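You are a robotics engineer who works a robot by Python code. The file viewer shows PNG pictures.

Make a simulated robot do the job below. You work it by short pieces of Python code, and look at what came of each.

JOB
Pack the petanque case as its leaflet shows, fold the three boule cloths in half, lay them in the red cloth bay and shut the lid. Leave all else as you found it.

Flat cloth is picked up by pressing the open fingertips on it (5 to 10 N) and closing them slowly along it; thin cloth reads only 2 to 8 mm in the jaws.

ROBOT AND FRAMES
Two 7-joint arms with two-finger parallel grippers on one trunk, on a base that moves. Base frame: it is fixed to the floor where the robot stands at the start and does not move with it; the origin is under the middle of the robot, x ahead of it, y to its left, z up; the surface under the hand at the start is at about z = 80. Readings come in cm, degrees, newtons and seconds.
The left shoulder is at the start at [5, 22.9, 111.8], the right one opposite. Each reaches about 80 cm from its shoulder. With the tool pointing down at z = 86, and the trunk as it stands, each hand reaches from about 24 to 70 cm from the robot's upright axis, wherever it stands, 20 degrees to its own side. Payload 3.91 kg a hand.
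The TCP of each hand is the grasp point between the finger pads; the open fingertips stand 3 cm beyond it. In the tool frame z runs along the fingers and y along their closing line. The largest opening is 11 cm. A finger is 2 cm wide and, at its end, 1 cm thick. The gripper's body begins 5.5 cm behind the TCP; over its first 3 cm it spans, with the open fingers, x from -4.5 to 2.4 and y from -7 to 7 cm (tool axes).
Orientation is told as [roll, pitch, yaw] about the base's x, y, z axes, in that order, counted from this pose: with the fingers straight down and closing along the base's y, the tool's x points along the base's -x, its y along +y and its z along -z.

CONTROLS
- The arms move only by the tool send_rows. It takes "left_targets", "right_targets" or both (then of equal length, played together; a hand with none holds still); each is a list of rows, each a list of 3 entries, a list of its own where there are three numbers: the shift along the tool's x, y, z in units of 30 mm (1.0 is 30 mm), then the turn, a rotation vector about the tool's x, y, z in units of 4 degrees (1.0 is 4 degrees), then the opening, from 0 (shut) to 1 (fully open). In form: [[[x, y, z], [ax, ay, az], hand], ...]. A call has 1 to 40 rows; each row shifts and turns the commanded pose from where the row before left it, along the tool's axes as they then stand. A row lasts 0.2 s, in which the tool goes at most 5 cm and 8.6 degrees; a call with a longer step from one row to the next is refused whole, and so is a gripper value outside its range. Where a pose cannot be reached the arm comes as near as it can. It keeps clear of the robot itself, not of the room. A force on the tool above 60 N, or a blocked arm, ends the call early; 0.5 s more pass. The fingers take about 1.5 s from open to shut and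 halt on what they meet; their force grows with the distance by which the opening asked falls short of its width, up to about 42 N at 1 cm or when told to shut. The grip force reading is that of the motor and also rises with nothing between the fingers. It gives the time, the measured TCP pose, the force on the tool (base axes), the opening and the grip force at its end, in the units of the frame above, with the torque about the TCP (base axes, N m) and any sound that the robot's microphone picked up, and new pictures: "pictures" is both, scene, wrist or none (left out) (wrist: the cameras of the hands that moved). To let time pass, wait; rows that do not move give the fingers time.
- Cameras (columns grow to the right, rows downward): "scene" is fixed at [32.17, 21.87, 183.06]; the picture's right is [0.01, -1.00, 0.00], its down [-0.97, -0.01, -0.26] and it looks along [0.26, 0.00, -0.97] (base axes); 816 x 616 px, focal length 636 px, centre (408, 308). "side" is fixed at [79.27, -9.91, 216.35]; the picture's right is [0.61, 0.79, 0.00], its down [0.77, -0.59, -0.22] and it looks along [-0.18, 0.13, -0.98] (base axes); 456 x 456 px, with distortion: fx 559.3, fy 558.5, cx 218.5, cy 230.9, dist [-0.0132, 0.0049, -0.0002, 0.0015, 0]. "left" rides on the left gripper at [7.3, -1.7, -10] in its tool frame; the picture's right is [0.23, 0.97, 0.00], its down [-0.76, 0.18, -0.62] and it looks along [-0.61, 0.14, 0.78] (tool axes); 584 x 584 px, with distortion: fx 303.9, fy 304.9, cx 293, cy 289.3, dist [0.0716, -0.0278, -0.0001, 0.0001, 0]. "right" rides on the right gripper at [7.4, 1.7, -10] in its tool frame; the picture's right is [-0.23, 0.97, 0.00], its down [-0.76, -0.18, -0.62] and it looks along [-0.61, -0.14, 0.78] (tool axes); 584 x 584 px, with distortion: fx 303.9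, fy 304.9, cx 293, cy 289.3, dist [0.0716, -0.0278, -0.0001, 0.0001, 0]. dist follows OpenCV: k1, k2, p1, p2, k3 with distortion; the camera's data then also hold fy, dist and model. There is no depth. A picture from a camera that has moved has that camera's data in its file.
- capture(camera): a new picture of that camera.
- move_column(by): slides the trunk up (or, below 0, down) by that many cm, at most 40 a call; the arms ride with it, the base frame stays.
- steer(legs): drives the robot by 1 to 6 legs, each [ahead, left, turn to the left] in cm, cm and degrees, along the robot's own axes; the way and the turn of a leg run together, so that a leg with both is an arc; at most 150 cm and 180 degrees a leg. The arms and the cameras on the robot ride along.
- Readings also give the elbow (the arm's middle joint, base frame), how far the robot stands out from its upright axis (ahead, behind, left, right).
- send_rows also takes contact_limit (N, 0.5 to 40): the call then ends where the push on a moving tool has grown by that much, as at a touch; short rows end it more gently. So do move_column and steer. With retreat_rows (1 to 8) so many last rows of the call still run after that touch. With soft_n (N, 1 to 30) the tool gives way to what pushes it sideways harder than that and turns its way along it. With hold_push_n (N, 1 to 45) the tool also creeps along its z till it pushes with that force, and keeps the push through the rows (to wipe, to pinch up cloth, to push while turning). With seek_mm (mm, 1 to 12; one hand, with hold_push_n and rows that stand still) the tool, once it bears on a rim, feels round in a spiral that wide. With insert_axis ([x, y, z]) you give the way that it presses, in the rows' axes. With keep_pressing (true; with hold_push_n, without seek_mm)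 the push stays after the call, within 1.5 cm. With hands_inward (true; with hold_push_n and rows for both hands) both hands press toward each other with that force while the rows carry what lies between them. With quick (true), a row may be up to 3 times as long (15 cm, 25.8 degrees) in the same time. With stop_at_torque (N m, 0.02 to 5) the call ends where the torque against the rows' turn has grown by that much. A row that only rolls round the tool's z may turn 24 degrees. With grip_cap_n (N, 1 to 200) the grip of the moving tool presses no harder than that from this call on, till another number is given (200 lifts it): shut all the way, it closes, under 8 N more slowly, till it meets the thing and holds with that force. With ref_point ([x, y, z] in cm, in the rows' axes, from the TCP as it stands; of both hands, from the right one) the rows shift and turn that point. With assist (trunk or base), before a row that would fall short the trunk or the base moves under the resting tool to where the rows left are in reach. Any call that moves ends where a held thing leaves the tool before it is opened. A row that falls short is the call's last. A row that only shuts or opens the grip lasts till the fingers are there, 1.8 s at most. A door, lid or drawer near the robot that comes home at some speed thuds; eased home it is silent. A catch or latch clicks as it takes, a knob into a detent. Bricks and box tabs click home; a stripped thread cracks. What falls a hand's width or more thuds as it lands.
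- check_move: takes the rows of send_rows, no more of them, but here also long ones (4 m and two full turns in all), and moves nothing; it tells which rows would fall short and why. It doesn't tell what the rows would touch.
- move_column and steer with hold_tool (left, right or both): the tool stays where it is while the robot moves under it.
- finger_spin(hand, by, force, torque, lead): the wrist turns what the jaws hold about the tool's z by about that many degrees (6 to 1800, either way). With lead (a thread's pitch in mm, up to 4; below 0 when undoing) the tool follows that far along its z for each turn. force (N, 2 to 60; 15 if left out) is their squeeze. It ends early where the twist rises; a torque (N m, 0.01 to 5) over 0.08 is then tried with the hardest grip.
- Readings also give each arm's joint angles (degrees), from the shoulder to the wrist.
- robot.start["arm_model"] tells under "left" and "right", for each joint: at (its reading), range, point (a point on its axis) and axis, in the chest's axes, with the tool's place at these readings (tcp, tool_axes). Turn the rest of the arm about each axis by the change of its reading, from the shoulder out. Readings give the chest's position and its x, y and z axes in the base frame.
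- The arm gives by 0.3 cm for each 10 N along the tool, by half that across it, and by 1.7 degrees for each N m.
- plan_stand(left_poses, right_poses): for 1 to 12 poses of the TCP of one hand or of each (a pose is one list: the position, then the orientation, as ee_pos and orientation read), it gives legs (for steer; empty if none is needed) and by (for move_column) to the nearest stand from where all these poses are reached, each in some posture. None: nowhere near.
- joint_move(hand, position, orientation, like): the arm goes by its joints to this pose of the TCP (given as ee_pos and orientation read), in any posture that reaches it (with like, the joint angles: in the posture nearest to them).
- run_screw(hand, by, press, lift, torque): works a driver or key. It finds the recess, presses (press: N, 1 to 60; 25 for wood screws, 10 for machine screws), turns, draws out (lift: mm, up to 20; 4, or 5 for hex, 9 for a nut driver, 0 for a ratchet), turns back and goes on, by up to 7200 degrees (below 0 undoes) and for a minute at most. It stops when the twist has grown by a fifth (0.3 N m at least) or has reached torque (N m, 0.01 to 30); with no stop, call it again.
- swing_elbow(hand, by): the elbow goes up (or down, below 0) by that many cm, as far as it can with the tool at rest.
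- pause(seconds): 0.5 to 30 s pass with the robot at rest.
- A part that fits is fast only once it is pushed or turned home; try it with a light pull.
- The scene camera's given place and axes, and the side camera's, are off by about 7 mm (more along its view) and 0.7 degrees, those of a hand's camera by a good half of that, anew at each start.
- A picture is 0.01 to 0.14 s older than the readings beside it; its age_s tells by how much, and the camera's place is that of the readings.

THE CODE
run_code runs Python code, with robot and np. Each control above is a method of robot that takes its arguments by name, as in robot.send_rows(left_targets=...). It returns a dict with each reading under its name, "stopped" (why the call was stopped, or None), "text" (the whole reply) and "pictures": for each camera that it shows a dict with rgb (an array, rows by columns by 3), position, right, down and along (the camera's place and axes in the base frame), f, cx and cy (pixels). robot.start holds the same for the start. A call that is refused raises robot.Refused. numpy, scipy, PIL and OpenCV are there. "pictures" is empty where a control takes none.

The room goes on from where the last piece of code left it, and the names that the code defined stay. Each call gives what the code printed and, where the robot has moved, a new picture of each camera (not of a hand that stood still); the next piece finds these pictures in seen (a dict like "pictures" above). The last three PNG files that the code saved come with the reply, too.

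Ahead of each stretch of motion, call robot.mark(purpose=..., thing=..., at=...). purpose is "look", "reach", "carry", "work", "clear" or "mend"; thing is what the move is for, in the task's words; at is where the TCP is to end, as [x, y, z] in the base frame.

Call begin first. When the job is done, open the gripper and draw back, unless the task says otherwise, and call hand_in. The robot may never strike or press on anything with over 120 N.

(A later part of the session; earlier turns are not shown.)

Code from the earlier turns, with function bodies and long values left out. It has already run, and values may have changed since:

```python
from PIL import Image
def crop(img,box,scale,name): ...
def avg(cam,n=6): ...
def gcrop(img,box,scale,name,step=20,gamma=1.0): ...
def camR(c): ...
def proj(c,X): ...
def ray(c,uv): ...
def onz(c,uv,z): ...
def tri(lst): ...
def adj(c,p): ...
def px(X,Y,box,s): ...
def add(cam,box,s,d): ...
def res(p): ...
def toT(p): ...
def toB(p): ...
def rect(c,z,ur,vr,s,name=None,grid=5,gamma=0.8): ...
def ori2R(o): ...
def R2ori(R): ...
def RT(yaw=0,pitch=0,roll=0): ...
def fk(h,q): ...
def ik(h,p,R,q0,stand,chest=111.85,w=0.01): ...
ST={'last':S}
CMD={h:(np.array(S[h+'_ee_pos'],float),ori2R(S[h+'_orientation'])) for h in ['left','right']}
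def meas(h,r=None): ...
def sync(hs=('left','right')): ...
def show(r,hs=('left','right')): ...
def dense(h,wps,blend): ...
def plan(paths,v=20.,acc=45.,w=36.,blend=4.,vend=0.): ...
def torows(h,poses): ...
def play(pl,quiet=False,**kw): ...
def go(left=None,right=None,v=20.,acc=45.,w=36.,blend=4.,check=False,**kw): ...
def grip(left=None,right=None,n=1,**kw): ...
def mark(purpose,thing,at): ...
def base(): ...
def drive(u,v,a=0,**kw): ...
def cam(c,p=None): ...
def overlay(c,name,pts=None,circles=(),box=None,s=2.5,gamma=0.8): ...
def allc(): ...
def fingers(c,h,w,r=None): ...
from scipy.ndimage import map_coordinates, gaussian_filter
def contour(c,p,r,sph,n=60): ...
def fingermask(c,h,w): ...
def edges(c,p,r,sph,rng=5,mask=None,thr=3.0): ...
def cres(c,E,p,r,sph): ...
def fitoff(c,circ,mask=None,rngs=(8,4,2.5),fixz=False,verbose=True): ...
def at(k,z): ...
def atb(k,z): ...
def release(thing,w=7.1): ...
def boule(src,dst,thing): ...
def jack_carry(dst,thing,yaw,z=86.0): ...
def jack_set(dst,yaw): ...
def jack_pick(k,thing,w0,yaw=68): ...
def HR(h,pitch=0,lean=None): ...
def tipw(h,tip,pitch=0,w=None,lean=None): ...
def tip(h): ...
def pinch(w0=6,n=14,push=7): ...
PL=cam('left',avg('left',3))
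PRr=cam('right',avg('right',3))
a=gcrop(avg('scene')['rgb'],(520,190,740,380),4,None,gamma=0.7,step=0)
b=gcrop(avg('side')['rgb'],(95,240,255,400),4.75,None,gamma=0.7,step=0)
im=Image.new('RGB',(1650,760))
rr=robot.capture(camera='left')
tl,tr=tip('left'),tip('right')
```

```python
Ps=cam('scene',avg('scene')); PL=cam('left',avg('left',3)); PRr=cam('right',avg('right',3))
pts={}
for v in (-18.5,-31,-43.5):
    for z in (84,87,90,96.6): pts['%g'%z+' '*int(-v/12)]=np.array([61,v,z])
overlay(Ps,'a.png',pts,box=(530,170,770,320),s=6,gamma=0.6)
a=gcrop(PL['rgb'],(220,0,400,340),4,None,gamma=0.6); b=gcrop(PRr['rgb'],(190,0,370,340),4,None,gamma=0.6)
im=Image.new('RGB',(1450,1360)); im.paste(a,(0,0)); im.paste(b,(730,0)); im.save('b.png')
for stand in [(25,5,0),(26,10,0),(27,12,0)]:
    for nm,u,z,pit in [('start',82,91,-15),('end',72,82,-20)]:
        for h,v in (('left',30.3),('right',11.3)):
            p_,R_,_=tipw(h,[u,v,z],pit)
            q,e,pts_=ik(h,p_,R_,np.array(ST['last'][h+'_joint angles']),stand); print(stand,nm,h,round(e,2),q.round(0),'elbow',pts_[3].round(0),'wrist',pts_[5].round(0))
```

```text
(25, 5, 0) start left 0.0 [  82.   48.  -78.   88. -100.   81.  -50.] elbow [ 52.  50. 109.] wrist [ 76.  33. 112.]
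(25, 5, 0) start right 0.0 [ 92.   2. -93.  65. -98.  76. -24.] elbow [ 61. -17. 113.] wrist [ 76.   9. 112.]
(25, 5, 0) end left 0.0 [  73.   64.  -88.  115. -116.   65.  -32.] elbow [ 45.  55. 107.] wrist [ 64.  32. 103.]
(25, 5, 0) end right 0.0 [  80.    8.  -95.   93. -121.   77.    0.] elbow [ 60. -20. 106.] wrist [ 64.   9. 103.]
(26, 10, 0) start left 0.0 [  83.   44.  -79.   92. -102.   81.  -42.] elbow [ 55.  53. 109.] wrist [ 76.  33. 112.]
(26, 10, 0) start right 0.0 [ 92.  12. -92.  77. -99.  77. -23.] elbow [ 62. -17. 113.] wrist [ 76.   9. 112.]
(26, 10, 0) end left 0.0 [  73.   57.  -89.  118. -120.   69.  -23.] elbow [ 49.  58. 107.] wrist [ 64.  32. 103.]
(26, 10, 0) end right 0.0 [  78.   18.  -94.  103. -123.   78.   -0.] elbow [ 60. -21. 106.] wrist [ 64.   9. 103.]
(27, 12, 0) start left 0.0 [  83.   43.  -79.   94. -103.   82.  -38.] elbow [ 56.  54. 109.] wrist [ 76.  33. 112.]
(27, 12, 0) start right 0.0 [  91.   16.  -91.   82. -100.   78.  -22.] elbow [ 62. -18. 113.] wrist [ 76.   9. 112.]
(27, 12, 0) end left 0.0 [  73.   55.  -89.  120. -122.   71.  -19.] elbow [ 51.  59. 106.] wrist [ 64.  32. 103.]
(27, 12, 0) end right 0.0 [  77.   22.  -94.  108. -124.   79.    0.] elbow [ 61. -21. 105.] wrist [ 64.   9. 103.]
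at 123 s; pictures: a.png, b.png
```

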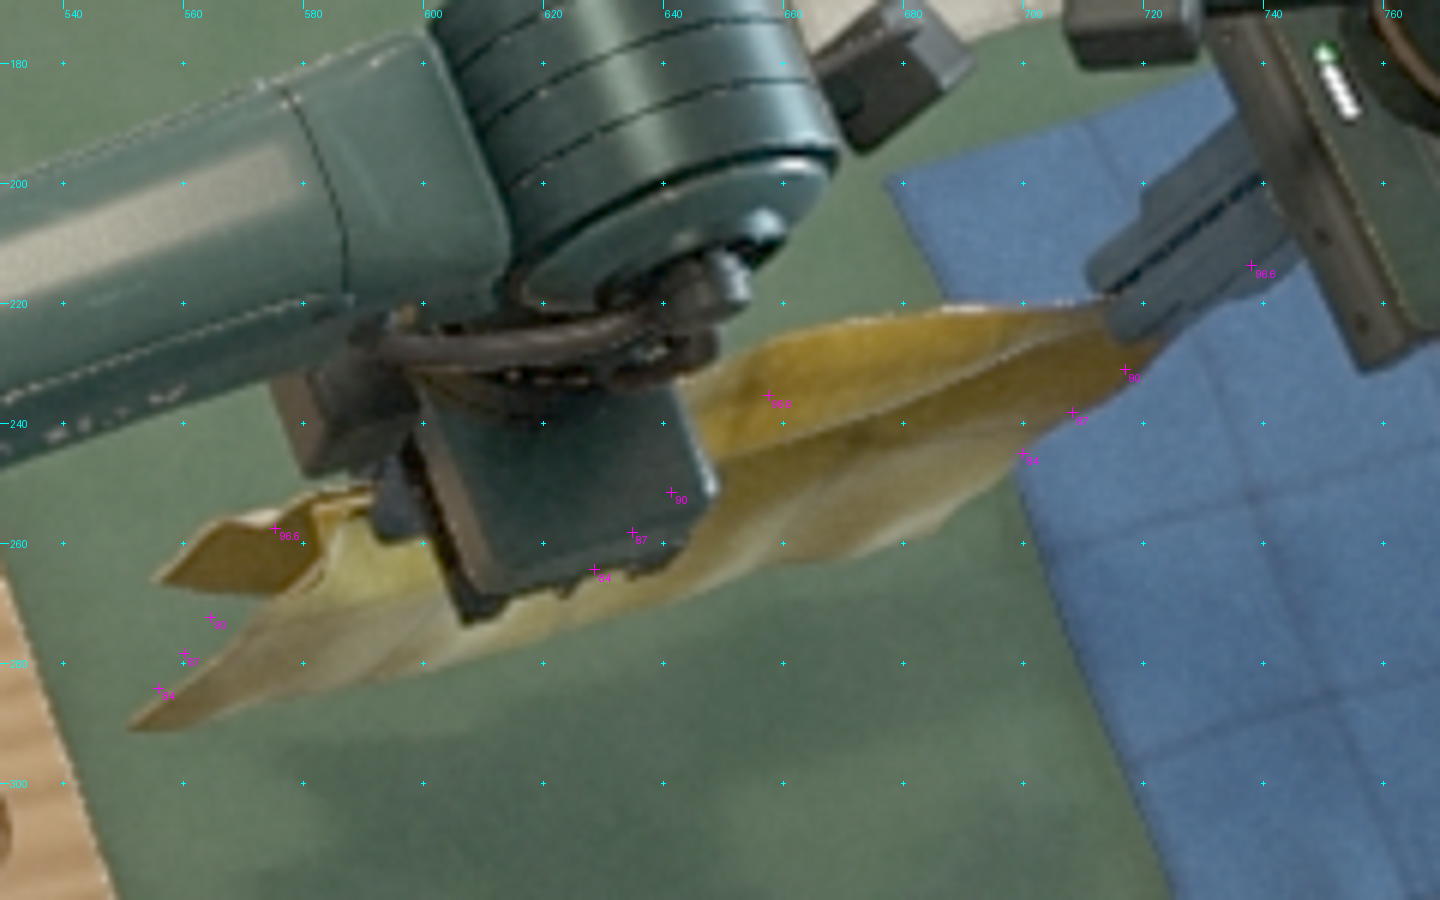

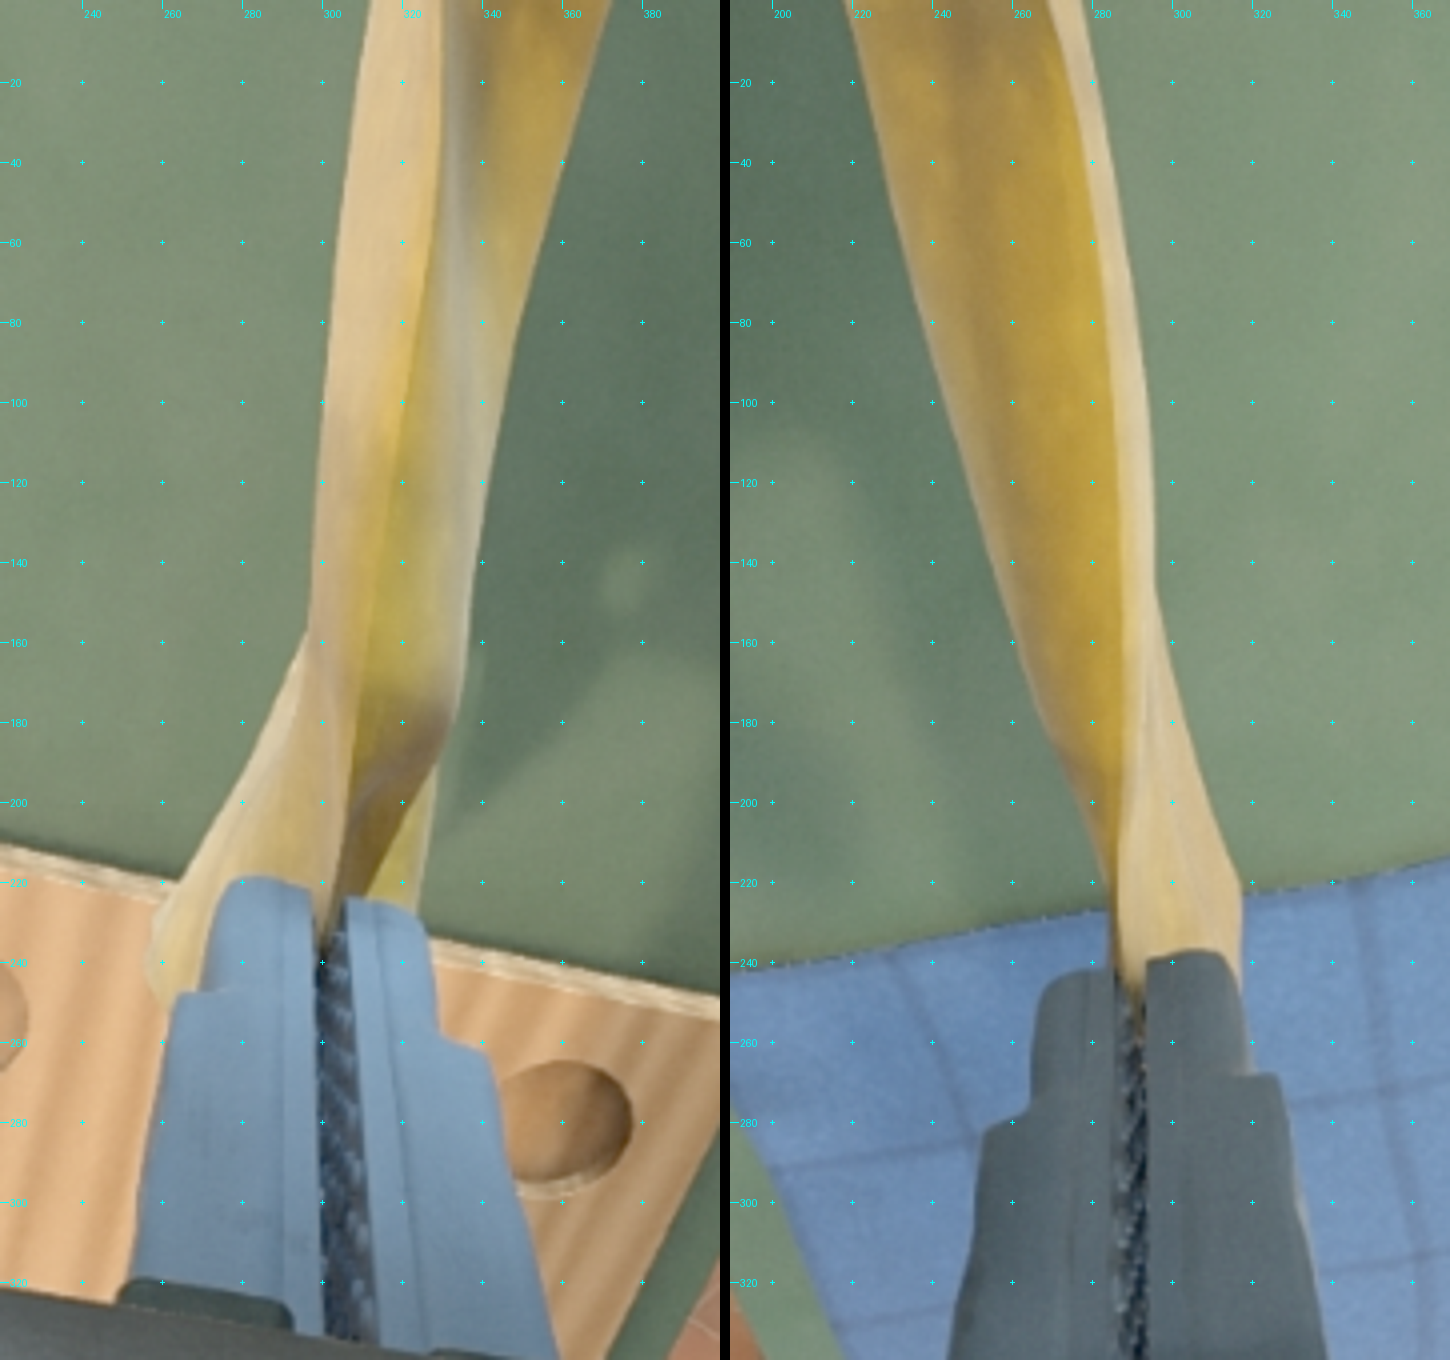

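```python
mark('carry','yellow cloth',[63,-1.3,99.7])
r=drive(25.5,8,0)
tl,tr=tip('left'),tip('right'); print(tl,tr); SEP=tl[1]-tr[1]
VB=20.85
def both(u,vc,z,pitch=0,w=None): return tipw('left',[u,vc+SEP/2,z],pitch,w),tipw('right',[u,vc-SEP/2,z],pitch,w)
def go2(lst,**kw):
    W=[both(*x) for x in lst]; return go(left=[w[0] for w in W],right=[w[1] for w in W],**kw)
vc=(tl[1]+tr[1])/2
path=[(73,vc+7,98.5,-4),(79,VB-3,98,-10),(83.2,VB,94.5,-15)]
go2(path+[(81,VB,91.3,-15),(77.5,VB,88.3,-15),(71.5,VB,82,-13)],check=True,v=14,acc=20)
```

```text
t 125.9 stopped None base [22.14, 15.22, 16.4] chest 111.74
  left T [63.58 -0.13 99.62] ori [-0.   5.9 89.9] dcmd [0. 0. 0.] F [ 0.   0.  -0.1] w 0.27 g 41.8 q [89.0, 3.1, -76.7, 93.0, -90.3, 97.4, -0.3]
  right T [ 63.64 -19.31  99.57] ori [ -0.8   5.8 -89.9] dcmd [0. 0. 0.] F [0.1 0.8 0. ] w 0.21 g 42.0 q [97.4, 68.7, -85.3, 118.2, -77.8, 94.9, -39.4]
stand [25.54  8.35  0.  ]
[63.58054182 -0.43510809 96.63589155] [ 63.59385254 -19.00985693  96.5856488 ]
23 rows: every row is in reach
at 126 s; pictures: scene, right, left, side
```

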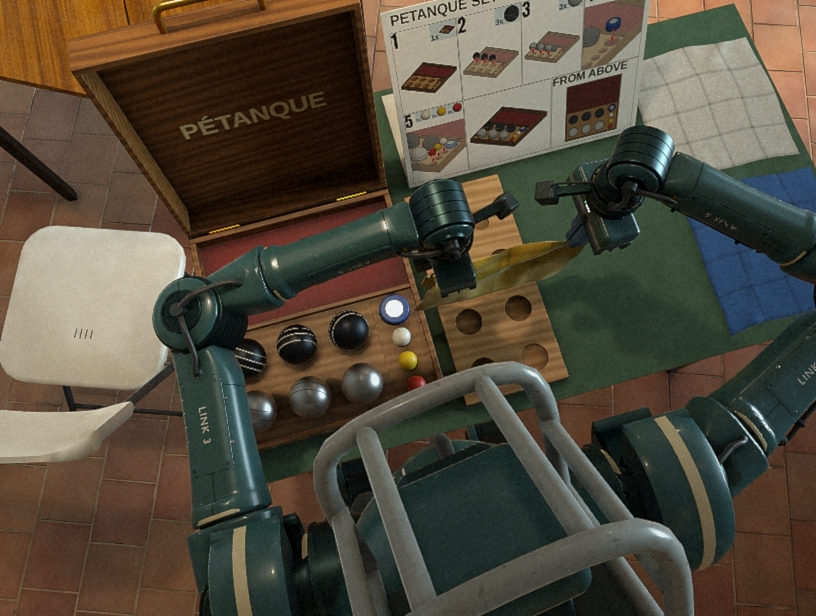

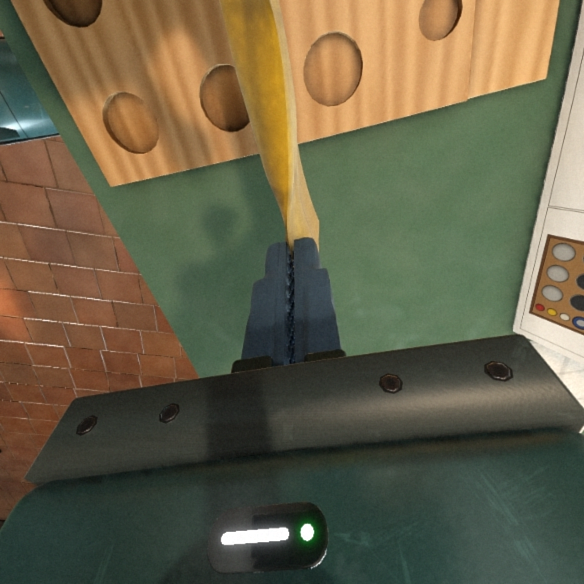

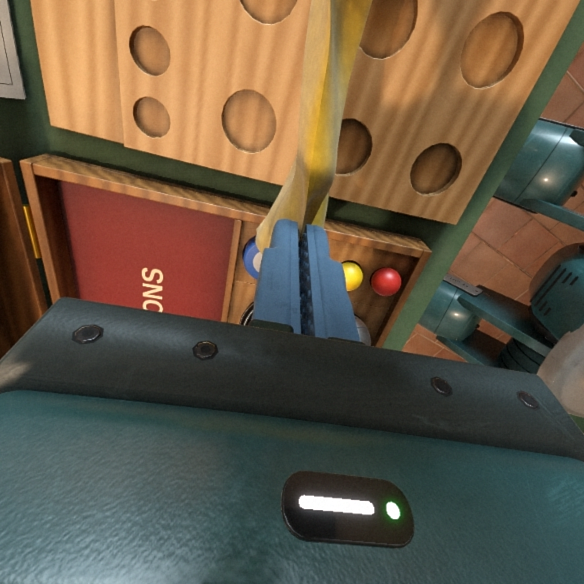

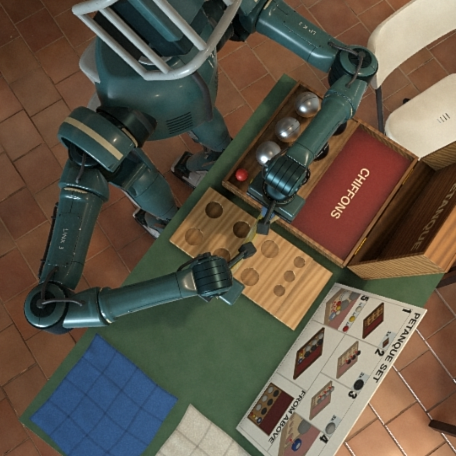

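```python
path=[(73,vc+4,98.8,-4),(79,VB-3,98,-10),(83.0,VB,94.0,-15)]
mark('carry','yellow cloth',both(*path[-1])[0][0])
r=go2(path,v=14,acc=18,blend=5)
print(tip('left'),tip('right'))
def views(name='a.png'):
    a=gcrop(avg('scene',3)['rgb'],(170,150,420,370),3.6,None,gamma=0.7,step=0); b=gcrop(avg('side',3)['rgb'],(270,110,440,290),4.4,None,gamma=0.7,step=0)
    im=Image.new('RGB',(1655,795)); im.paste(a,(0,0)); im.paste(b,(905,0)); im.save(name)
views()
```

```text
t 130.2 stopped None base [22.13, 15.25, 16.4] chest 111.74
  left T [82.17 30.49 96.9 ] ori [-14.8   5.8  90. ] dcmd [-0.05  0.05  0.02] F [ 0.6 -0.3  0. ] w 0.27 g 42.1 q [84.0, 42.8, -74.9, 86.8, -101.0, 86.0, -46.8]
  right T [82.24 11.26 96.89] ori [ 14.9   6.1 -89.7] dcmd [ 0.02 -0.    0.01] F [-0.3  0.3  0.1] w 0.21 g 41.9 q [94.4, 6.7, -90.3, 68.3, -96.5, 79.5, -27.0]
  | left joints allow a turn about the tool's z of: [120.0, -220.0]
  | right joints allow a turn about the tool's z of: [200.0, -140.0]
[82.93817398 30.19689009 94.01437819] [83.01428526 11.56907426 94.00728679]
at 131 s; pictures: scene, right, left, side, a.png
```

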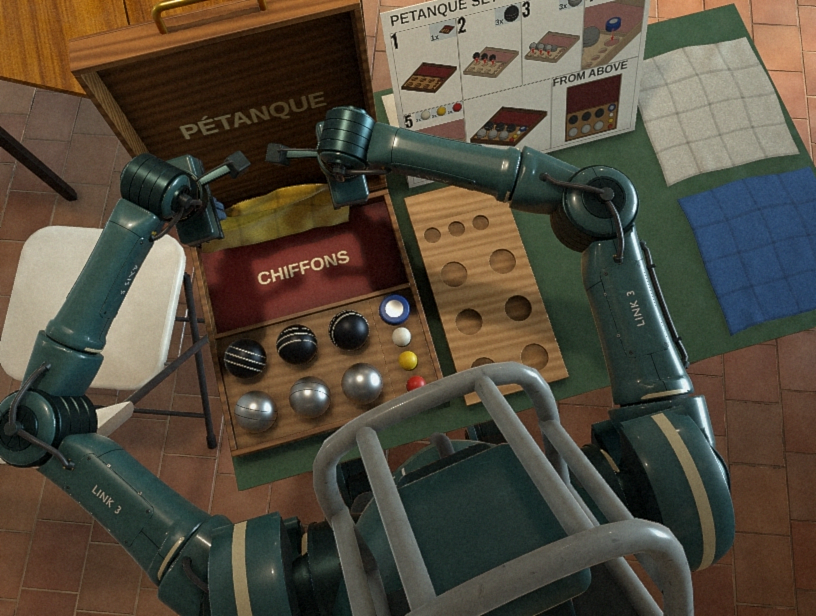

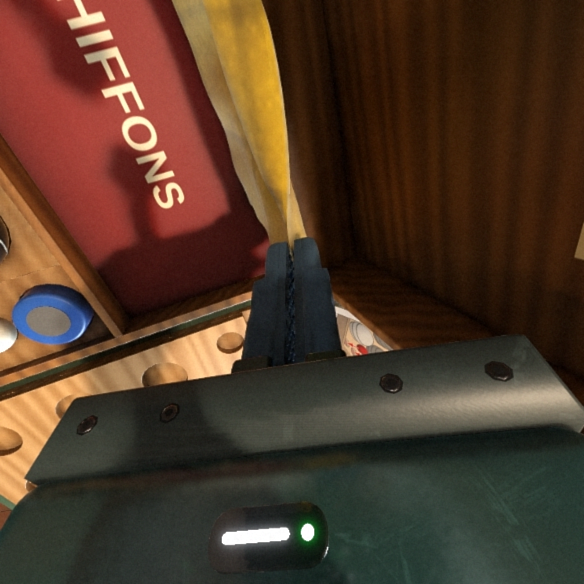

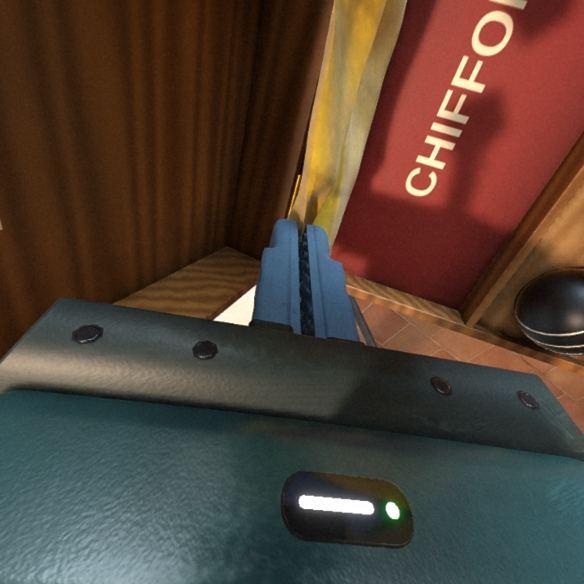

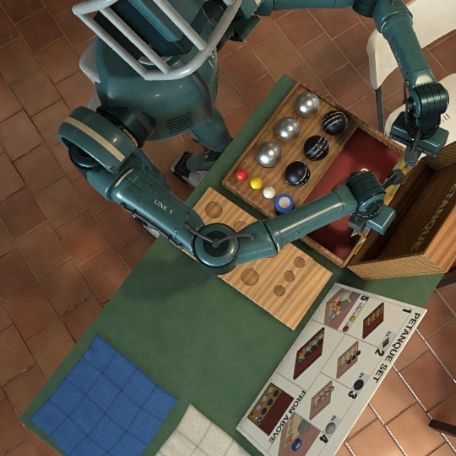

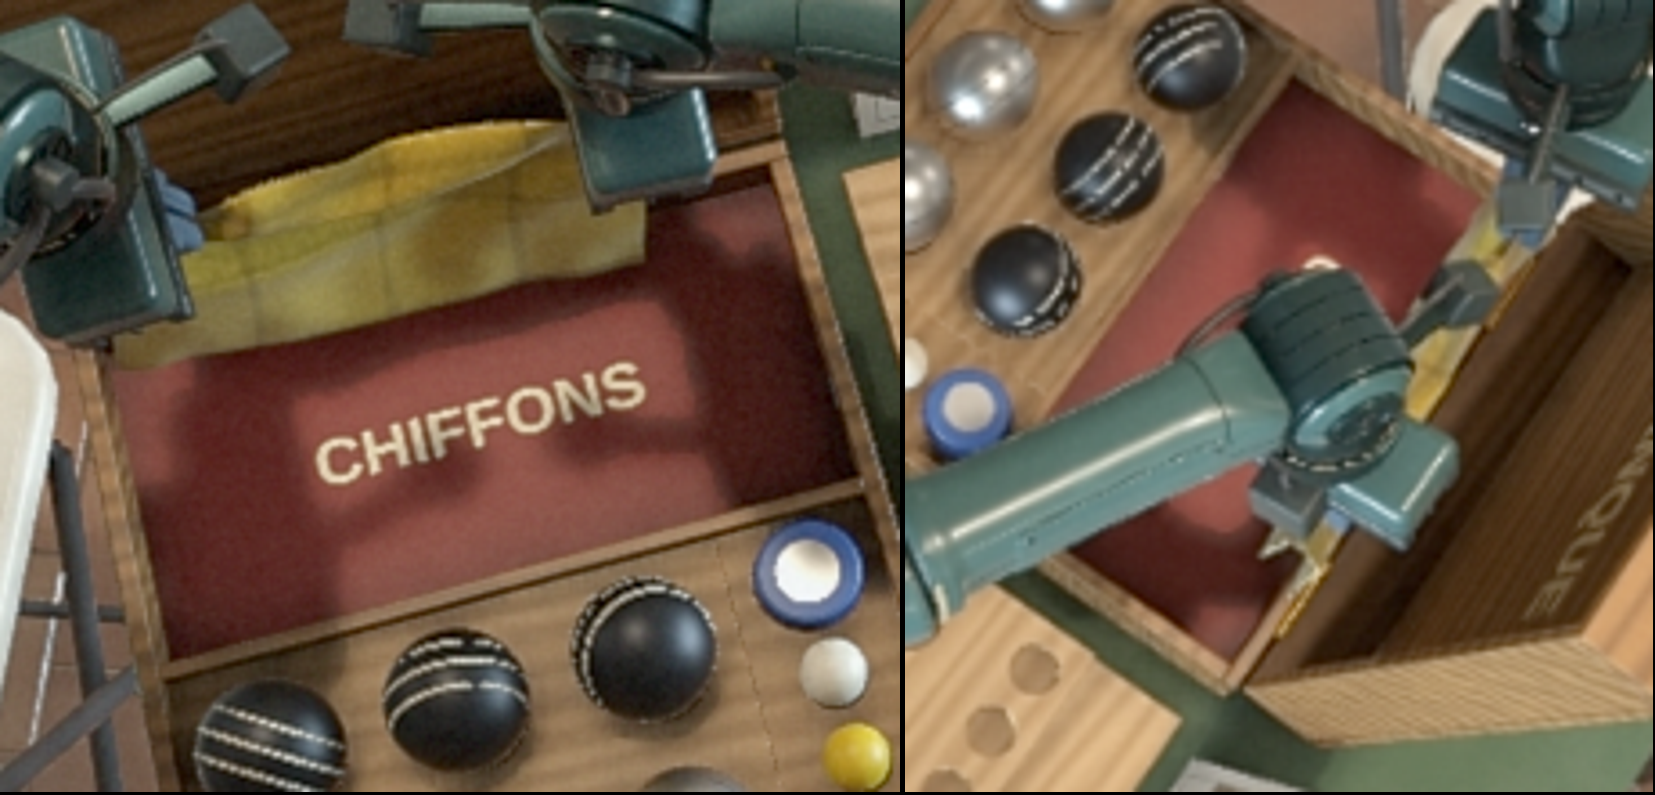

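```python
Ps=cam('scene',avg('scene')); Pd=cam('side',avg('side')); PL=cam('left',avg('left',3)); PRr=cam('right',avg('right',3))
for z in (81,82.5,84): print(z,toT(onz(Ps,[(200.6,250.9),(348.7,222.3)],z)).round(1).tolist())
print(toT(tri([(Ps,(348.7,222.3)),(Pd,px(1258-905,556,(270,110),4.4))])))
a=rect(Ps,82,(64,92),(0,42),22,None,grid=2); b=rect(Pd,82,(64,92),(0,42),22,None,grid=2)
im=Image.new('RGB',(924,1240)); im.paste(a,(0,0)); im.paste(b,(0,620)); im.save('a.png')
```

```text
81 [[83.6, 36.6, 81.0], [81.8, 11.1, 81.0]]
82.5 [[82.9, 36.2, 82.5], [81.2, 11.1, 82.5]]
84 [[82.2, 35.9, 84.0], [80.5, 11.2, 84.0]]
[82.43717969 11.15916379 79.75480345]
at 131 s; pictures: a.png
```

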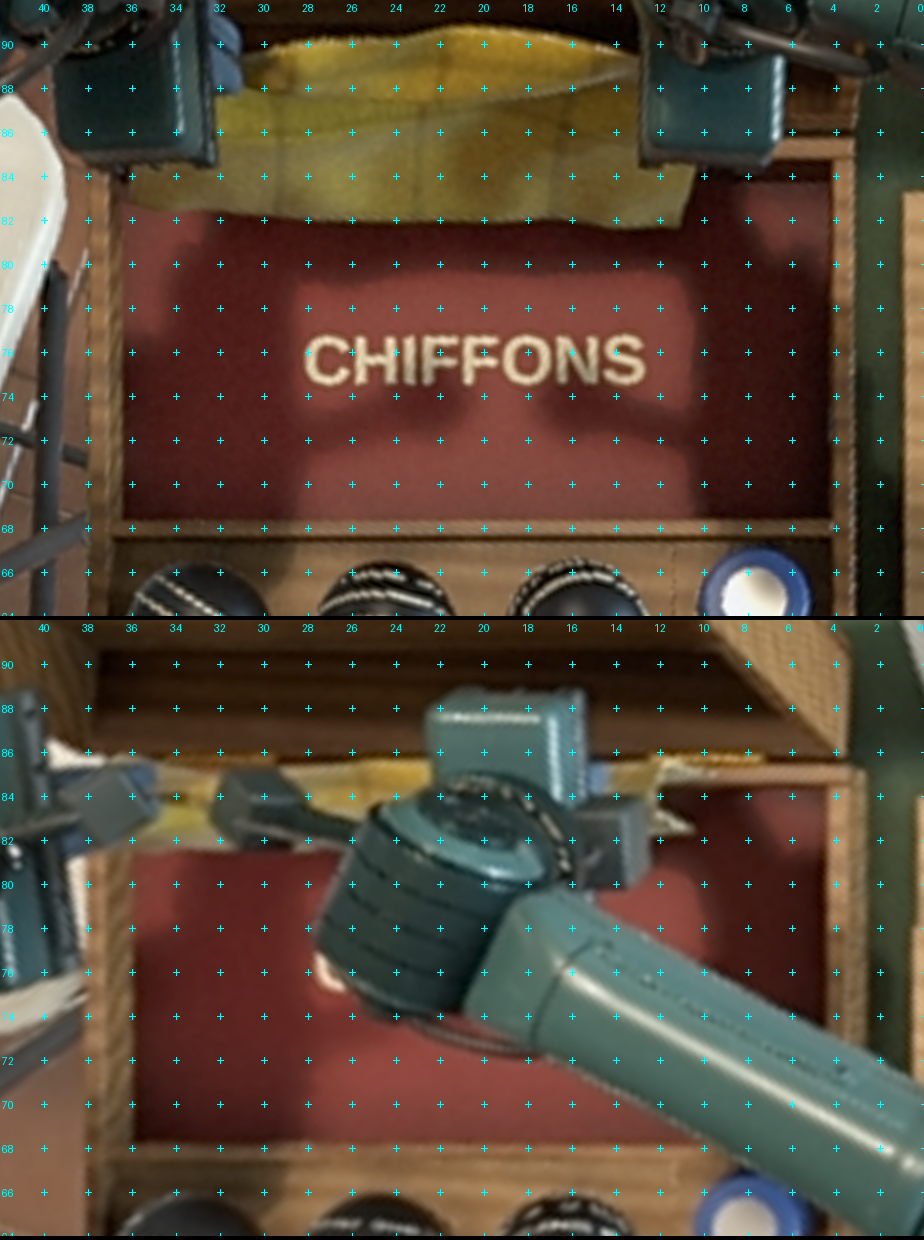

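```python
VC=19.5
path=[(83.0,VC+0.3,92.5,-15),(80.8,VC,90.4,-15),(77.2,VC,87.4,-15),(73.8,VC,84.4,-14),(71.3,VC,82.1,-13)]
mark('carry','yellow cloth',both(*path[-1])[0][0])
r=go2(path,v=6,acc=12,blend=2)
print(tip('left'),tip('right')); views()
```

```text
t 134.8 stopped None base [22.13, 15.25, 16.4] chest 111.76
  left T [70.59 29.08 85.04] ori [-13.2   6.1  90.1] dcmd [-0.03 -0.01  0.03] F [0.6 0.  0.4] w 0.27 g 41.9 q [69.0, 54.6, -80.4, 113.4, -112.3, 75.8, -30.0]
  right T [70.61  9.95 85.02] ori [ 13.3   5.9 -89.9] dcmd [-0.01  0.04  0.01] F [0.  0.5 0.1] w 0.21 g 41.8 q [85.4, 15.7, -99.8, 97.8, -109.0, 72.6, -3.2]
  | left joints allow a turn about the tool's z of: [140.0, -210.0]
  | right joints allow a turn about the tool's z of: [210.0, -170.0]
[71.27875977 28.77267405 82.13580067] [71.30130689 10.24945583 82.1159287 ]
at 135 s; pictures: scene, right, left, side, a.png
```

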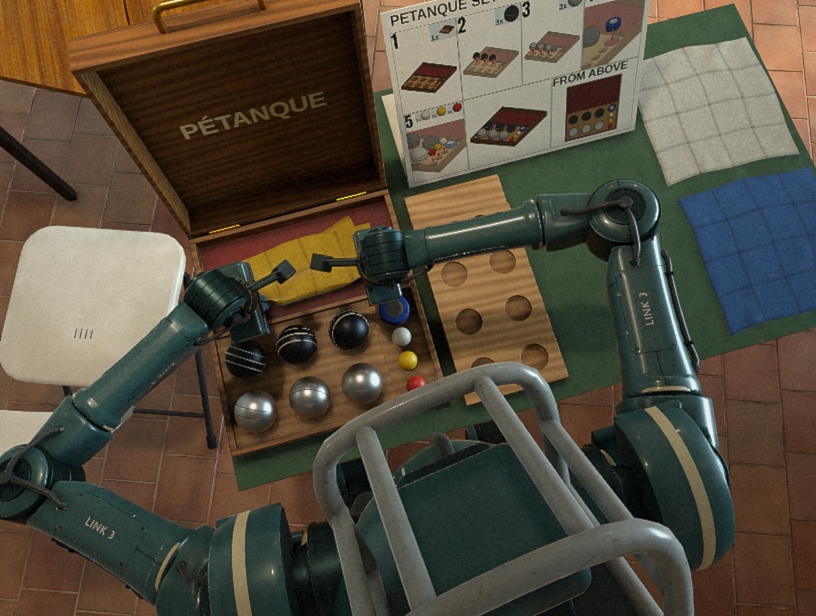

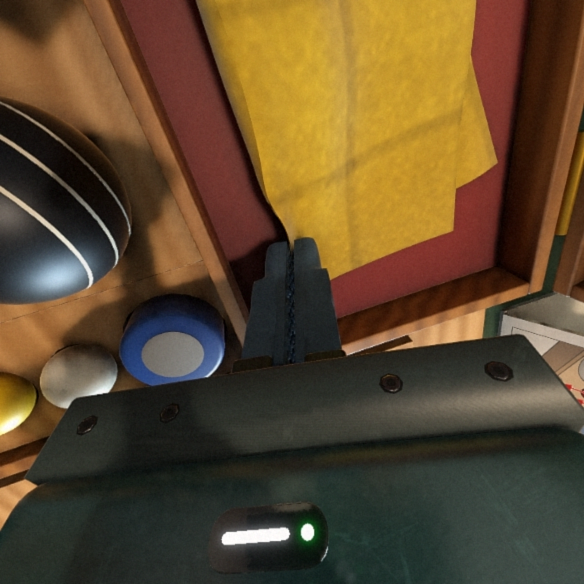

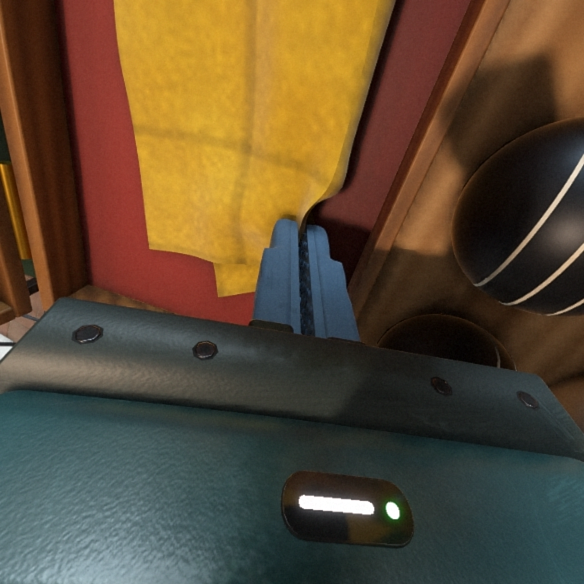

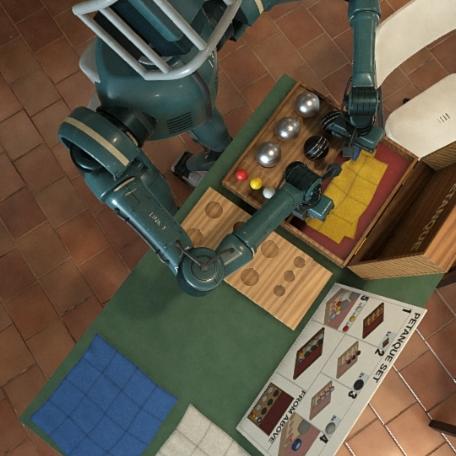

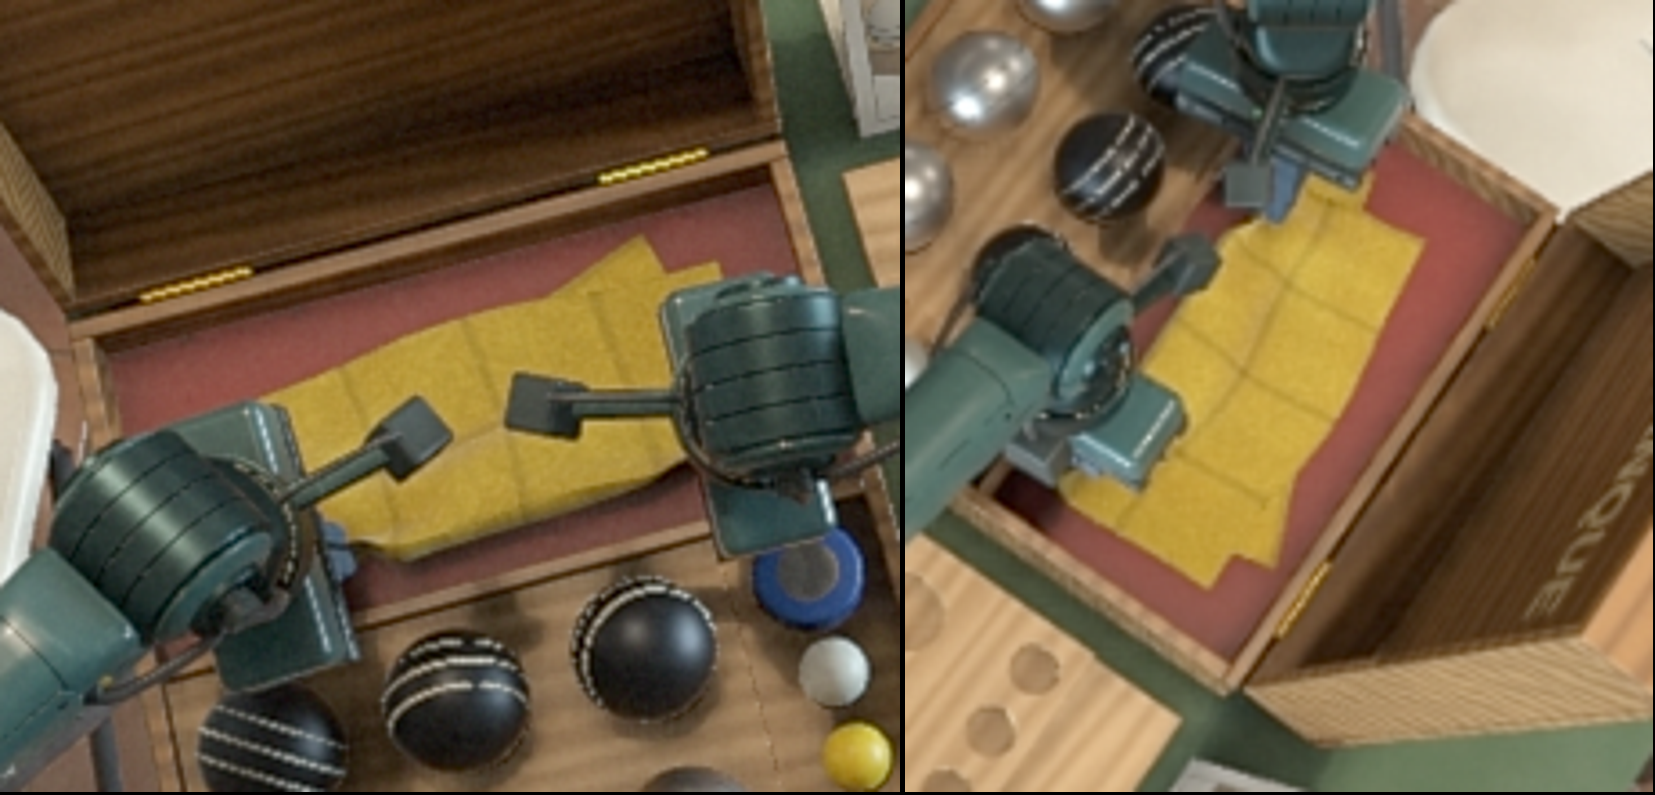

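```python
mark('clear','yellow cloth',both(70,VC,93,-5)[0][0])
r=grip(left=2.2,right=2.2,quiet=True)
r=go2([(71.2,VC,86,-12,2.6),(70,VC,94,-4,4)],v=10,acc=25,blend=2)
def bayview(name='a.png',z=81):
    Ps=cam('scene',avg('scene',4)); Pd=cam('side',avg('side',4)); PL=cam('left',avg('left',2)); PRr=cam('right',avg('right',2))
    ims=[rect(c,z,(64,88),(1,40),21,None,grid=2) for c in (Ps,Pd,PL,PRr)]
    w,h=ims[0].size; im=Image.new('RGB',(2*w+4,2*h+4))
    for i,a in enumerate(ims): im.paste(a,((i%2)*(w+4),(i//2)*(h+4)))
    im.save(name)
bayview()
```

```text
t 137.8 stopped None base [22.13, 15.25, 16.4] chest 111.64
  left T [69.75 29.12 97.02] ori [-4.2  5.8 90.2] dcmd [-0.04  0.02  0.04] F [0.2 0.1 0. ] w 3.97 g 0.1 q [83.1, 52.3, -73.6, 110.1, -90.6, 94.6, -32.5]
  right T [69.82  9.97 97.05] ori [  4.2   5.9 -90.1] dcmd [0.03 0.07 0.07] F [ 0.2  0.6 -0.1] w 3.9 g 0.1 q [94.9, 15.8, -88.3, 94.4, -88.0, 86.1, -10.8]
  | left joints allow a turn about the tool's z of: [140.0, -200.0]
  | right joints allow a turn about the tool's z of: [180.0, -160.0]
at 138 s; pictures: scene, right, left, side, a.png
```

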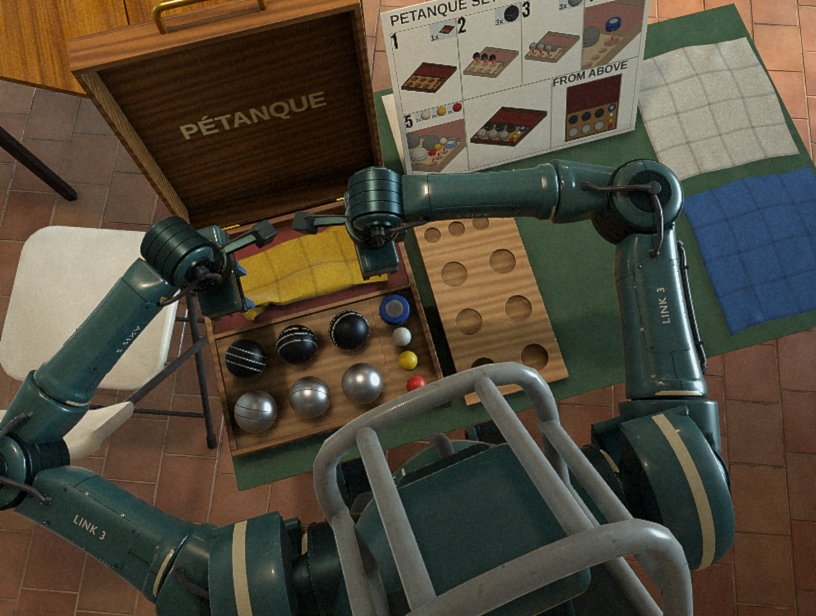

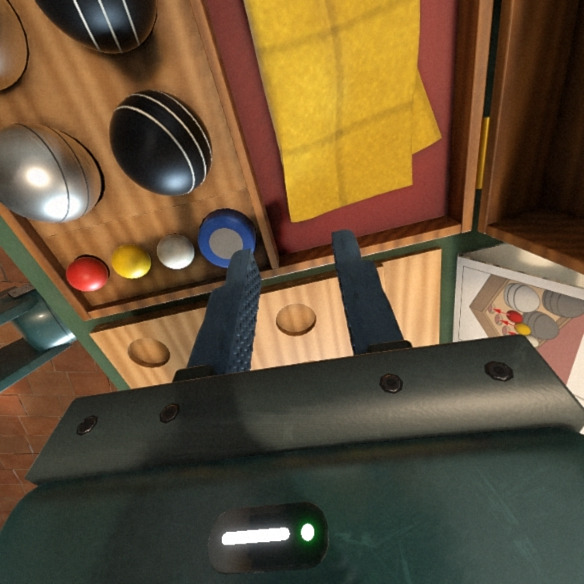

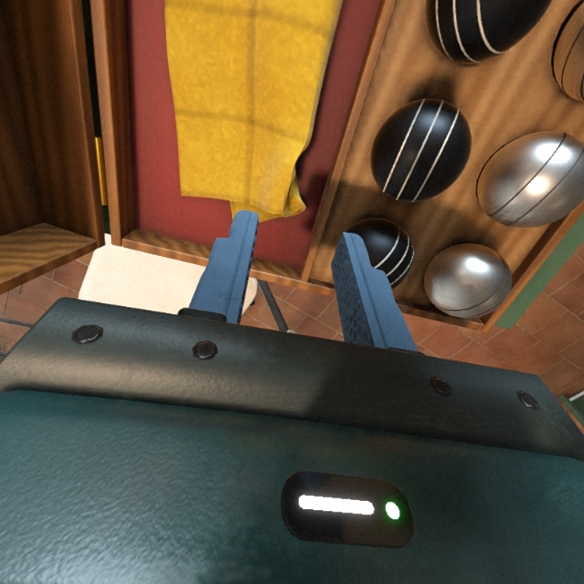

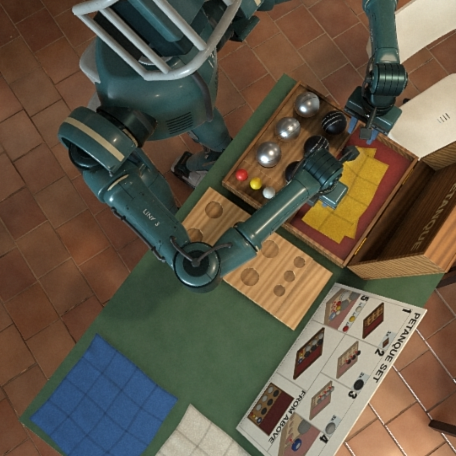

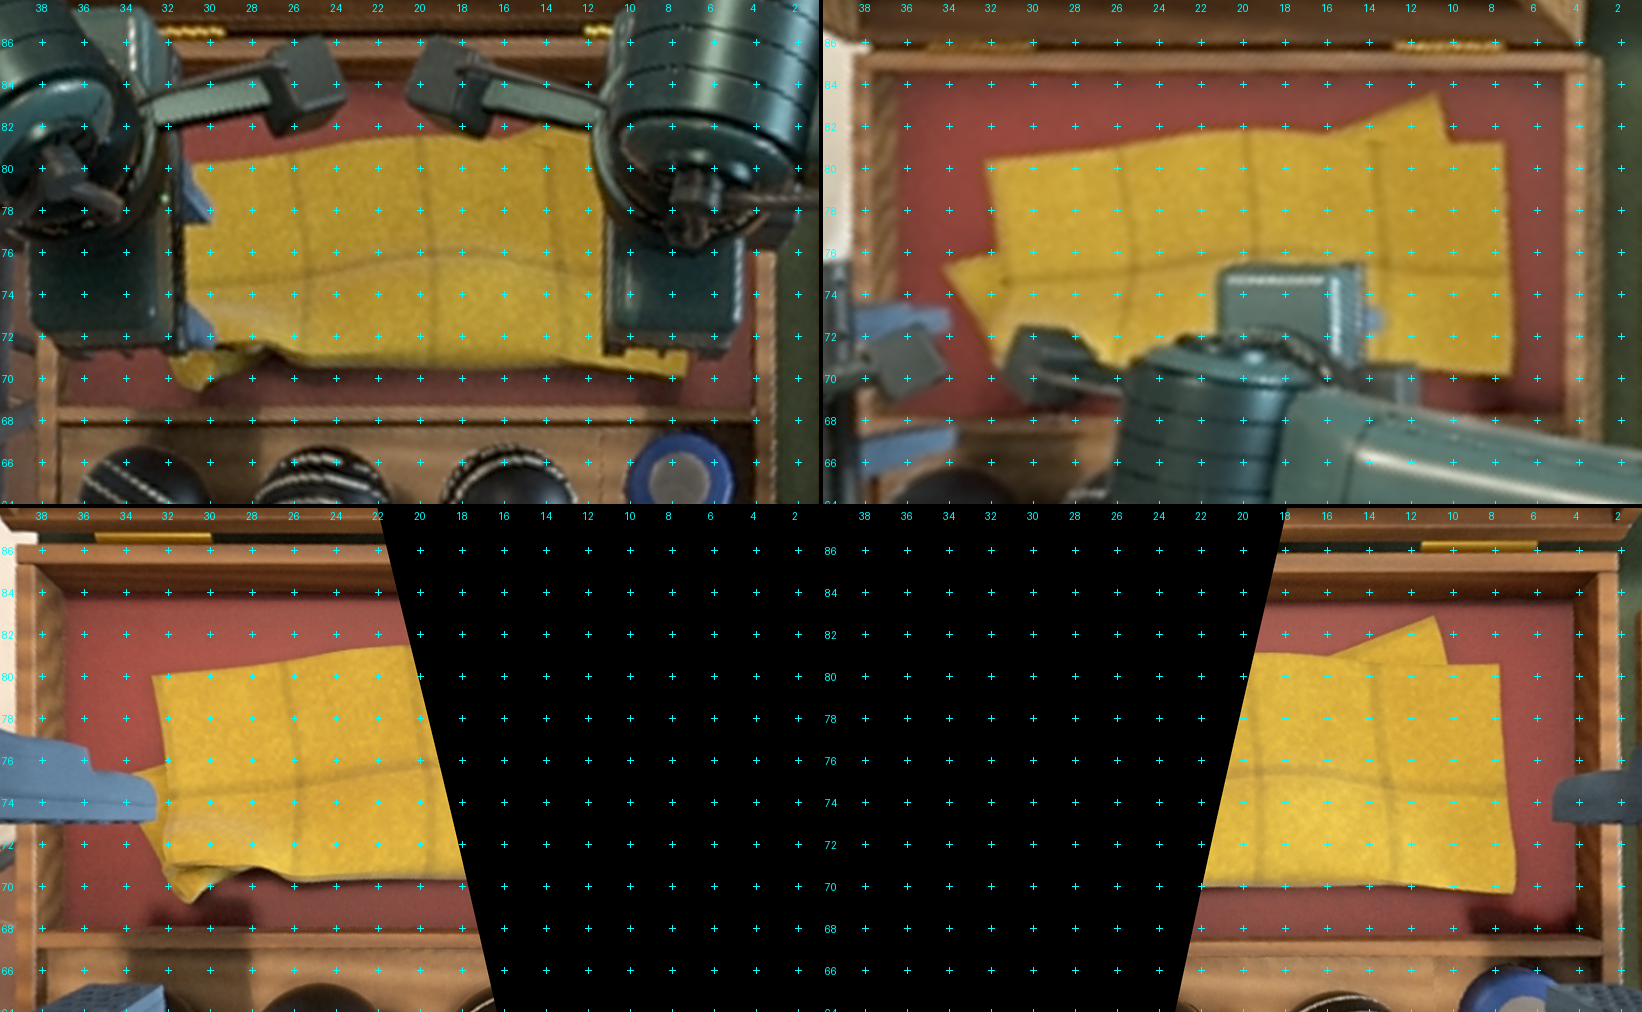

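```python
PL=cam('left',avg('left',6)); PRr=cam('right',avg('right',6))
def enh(c,box,s,name):
    a=c['rgb'][box[1]:box[3],box[0]:box[2]].astype(float); g=a[...,0]*0.5+a[...,1]*0.5
    g=gaussian_filter(g,0.8); lo,hi=np.percentile(g[(a[...,1]>a[...,2]*1.8)&(a[...,1]>60)],[1,99.5]); g=np.clip((g-lo+10)/(hi-lo+10),0,1)
    im=Image.fromarray((g*255).astype(np.uint8)); im=im.resize((int(im.width*s),int(im.height*s)),Image.BICUBIC); im.save(name)
gcrop(PL['rgb'],(150,0,370,250),5,'a.png',gamma=1.0,step=0)
enh(PL,(150,0,370,250),5,'b.png')
enh(PRr,(230,0,460,240),5,'c.png')
```

```text
at 138 s; pictures: a.png, b.png, c.png
```

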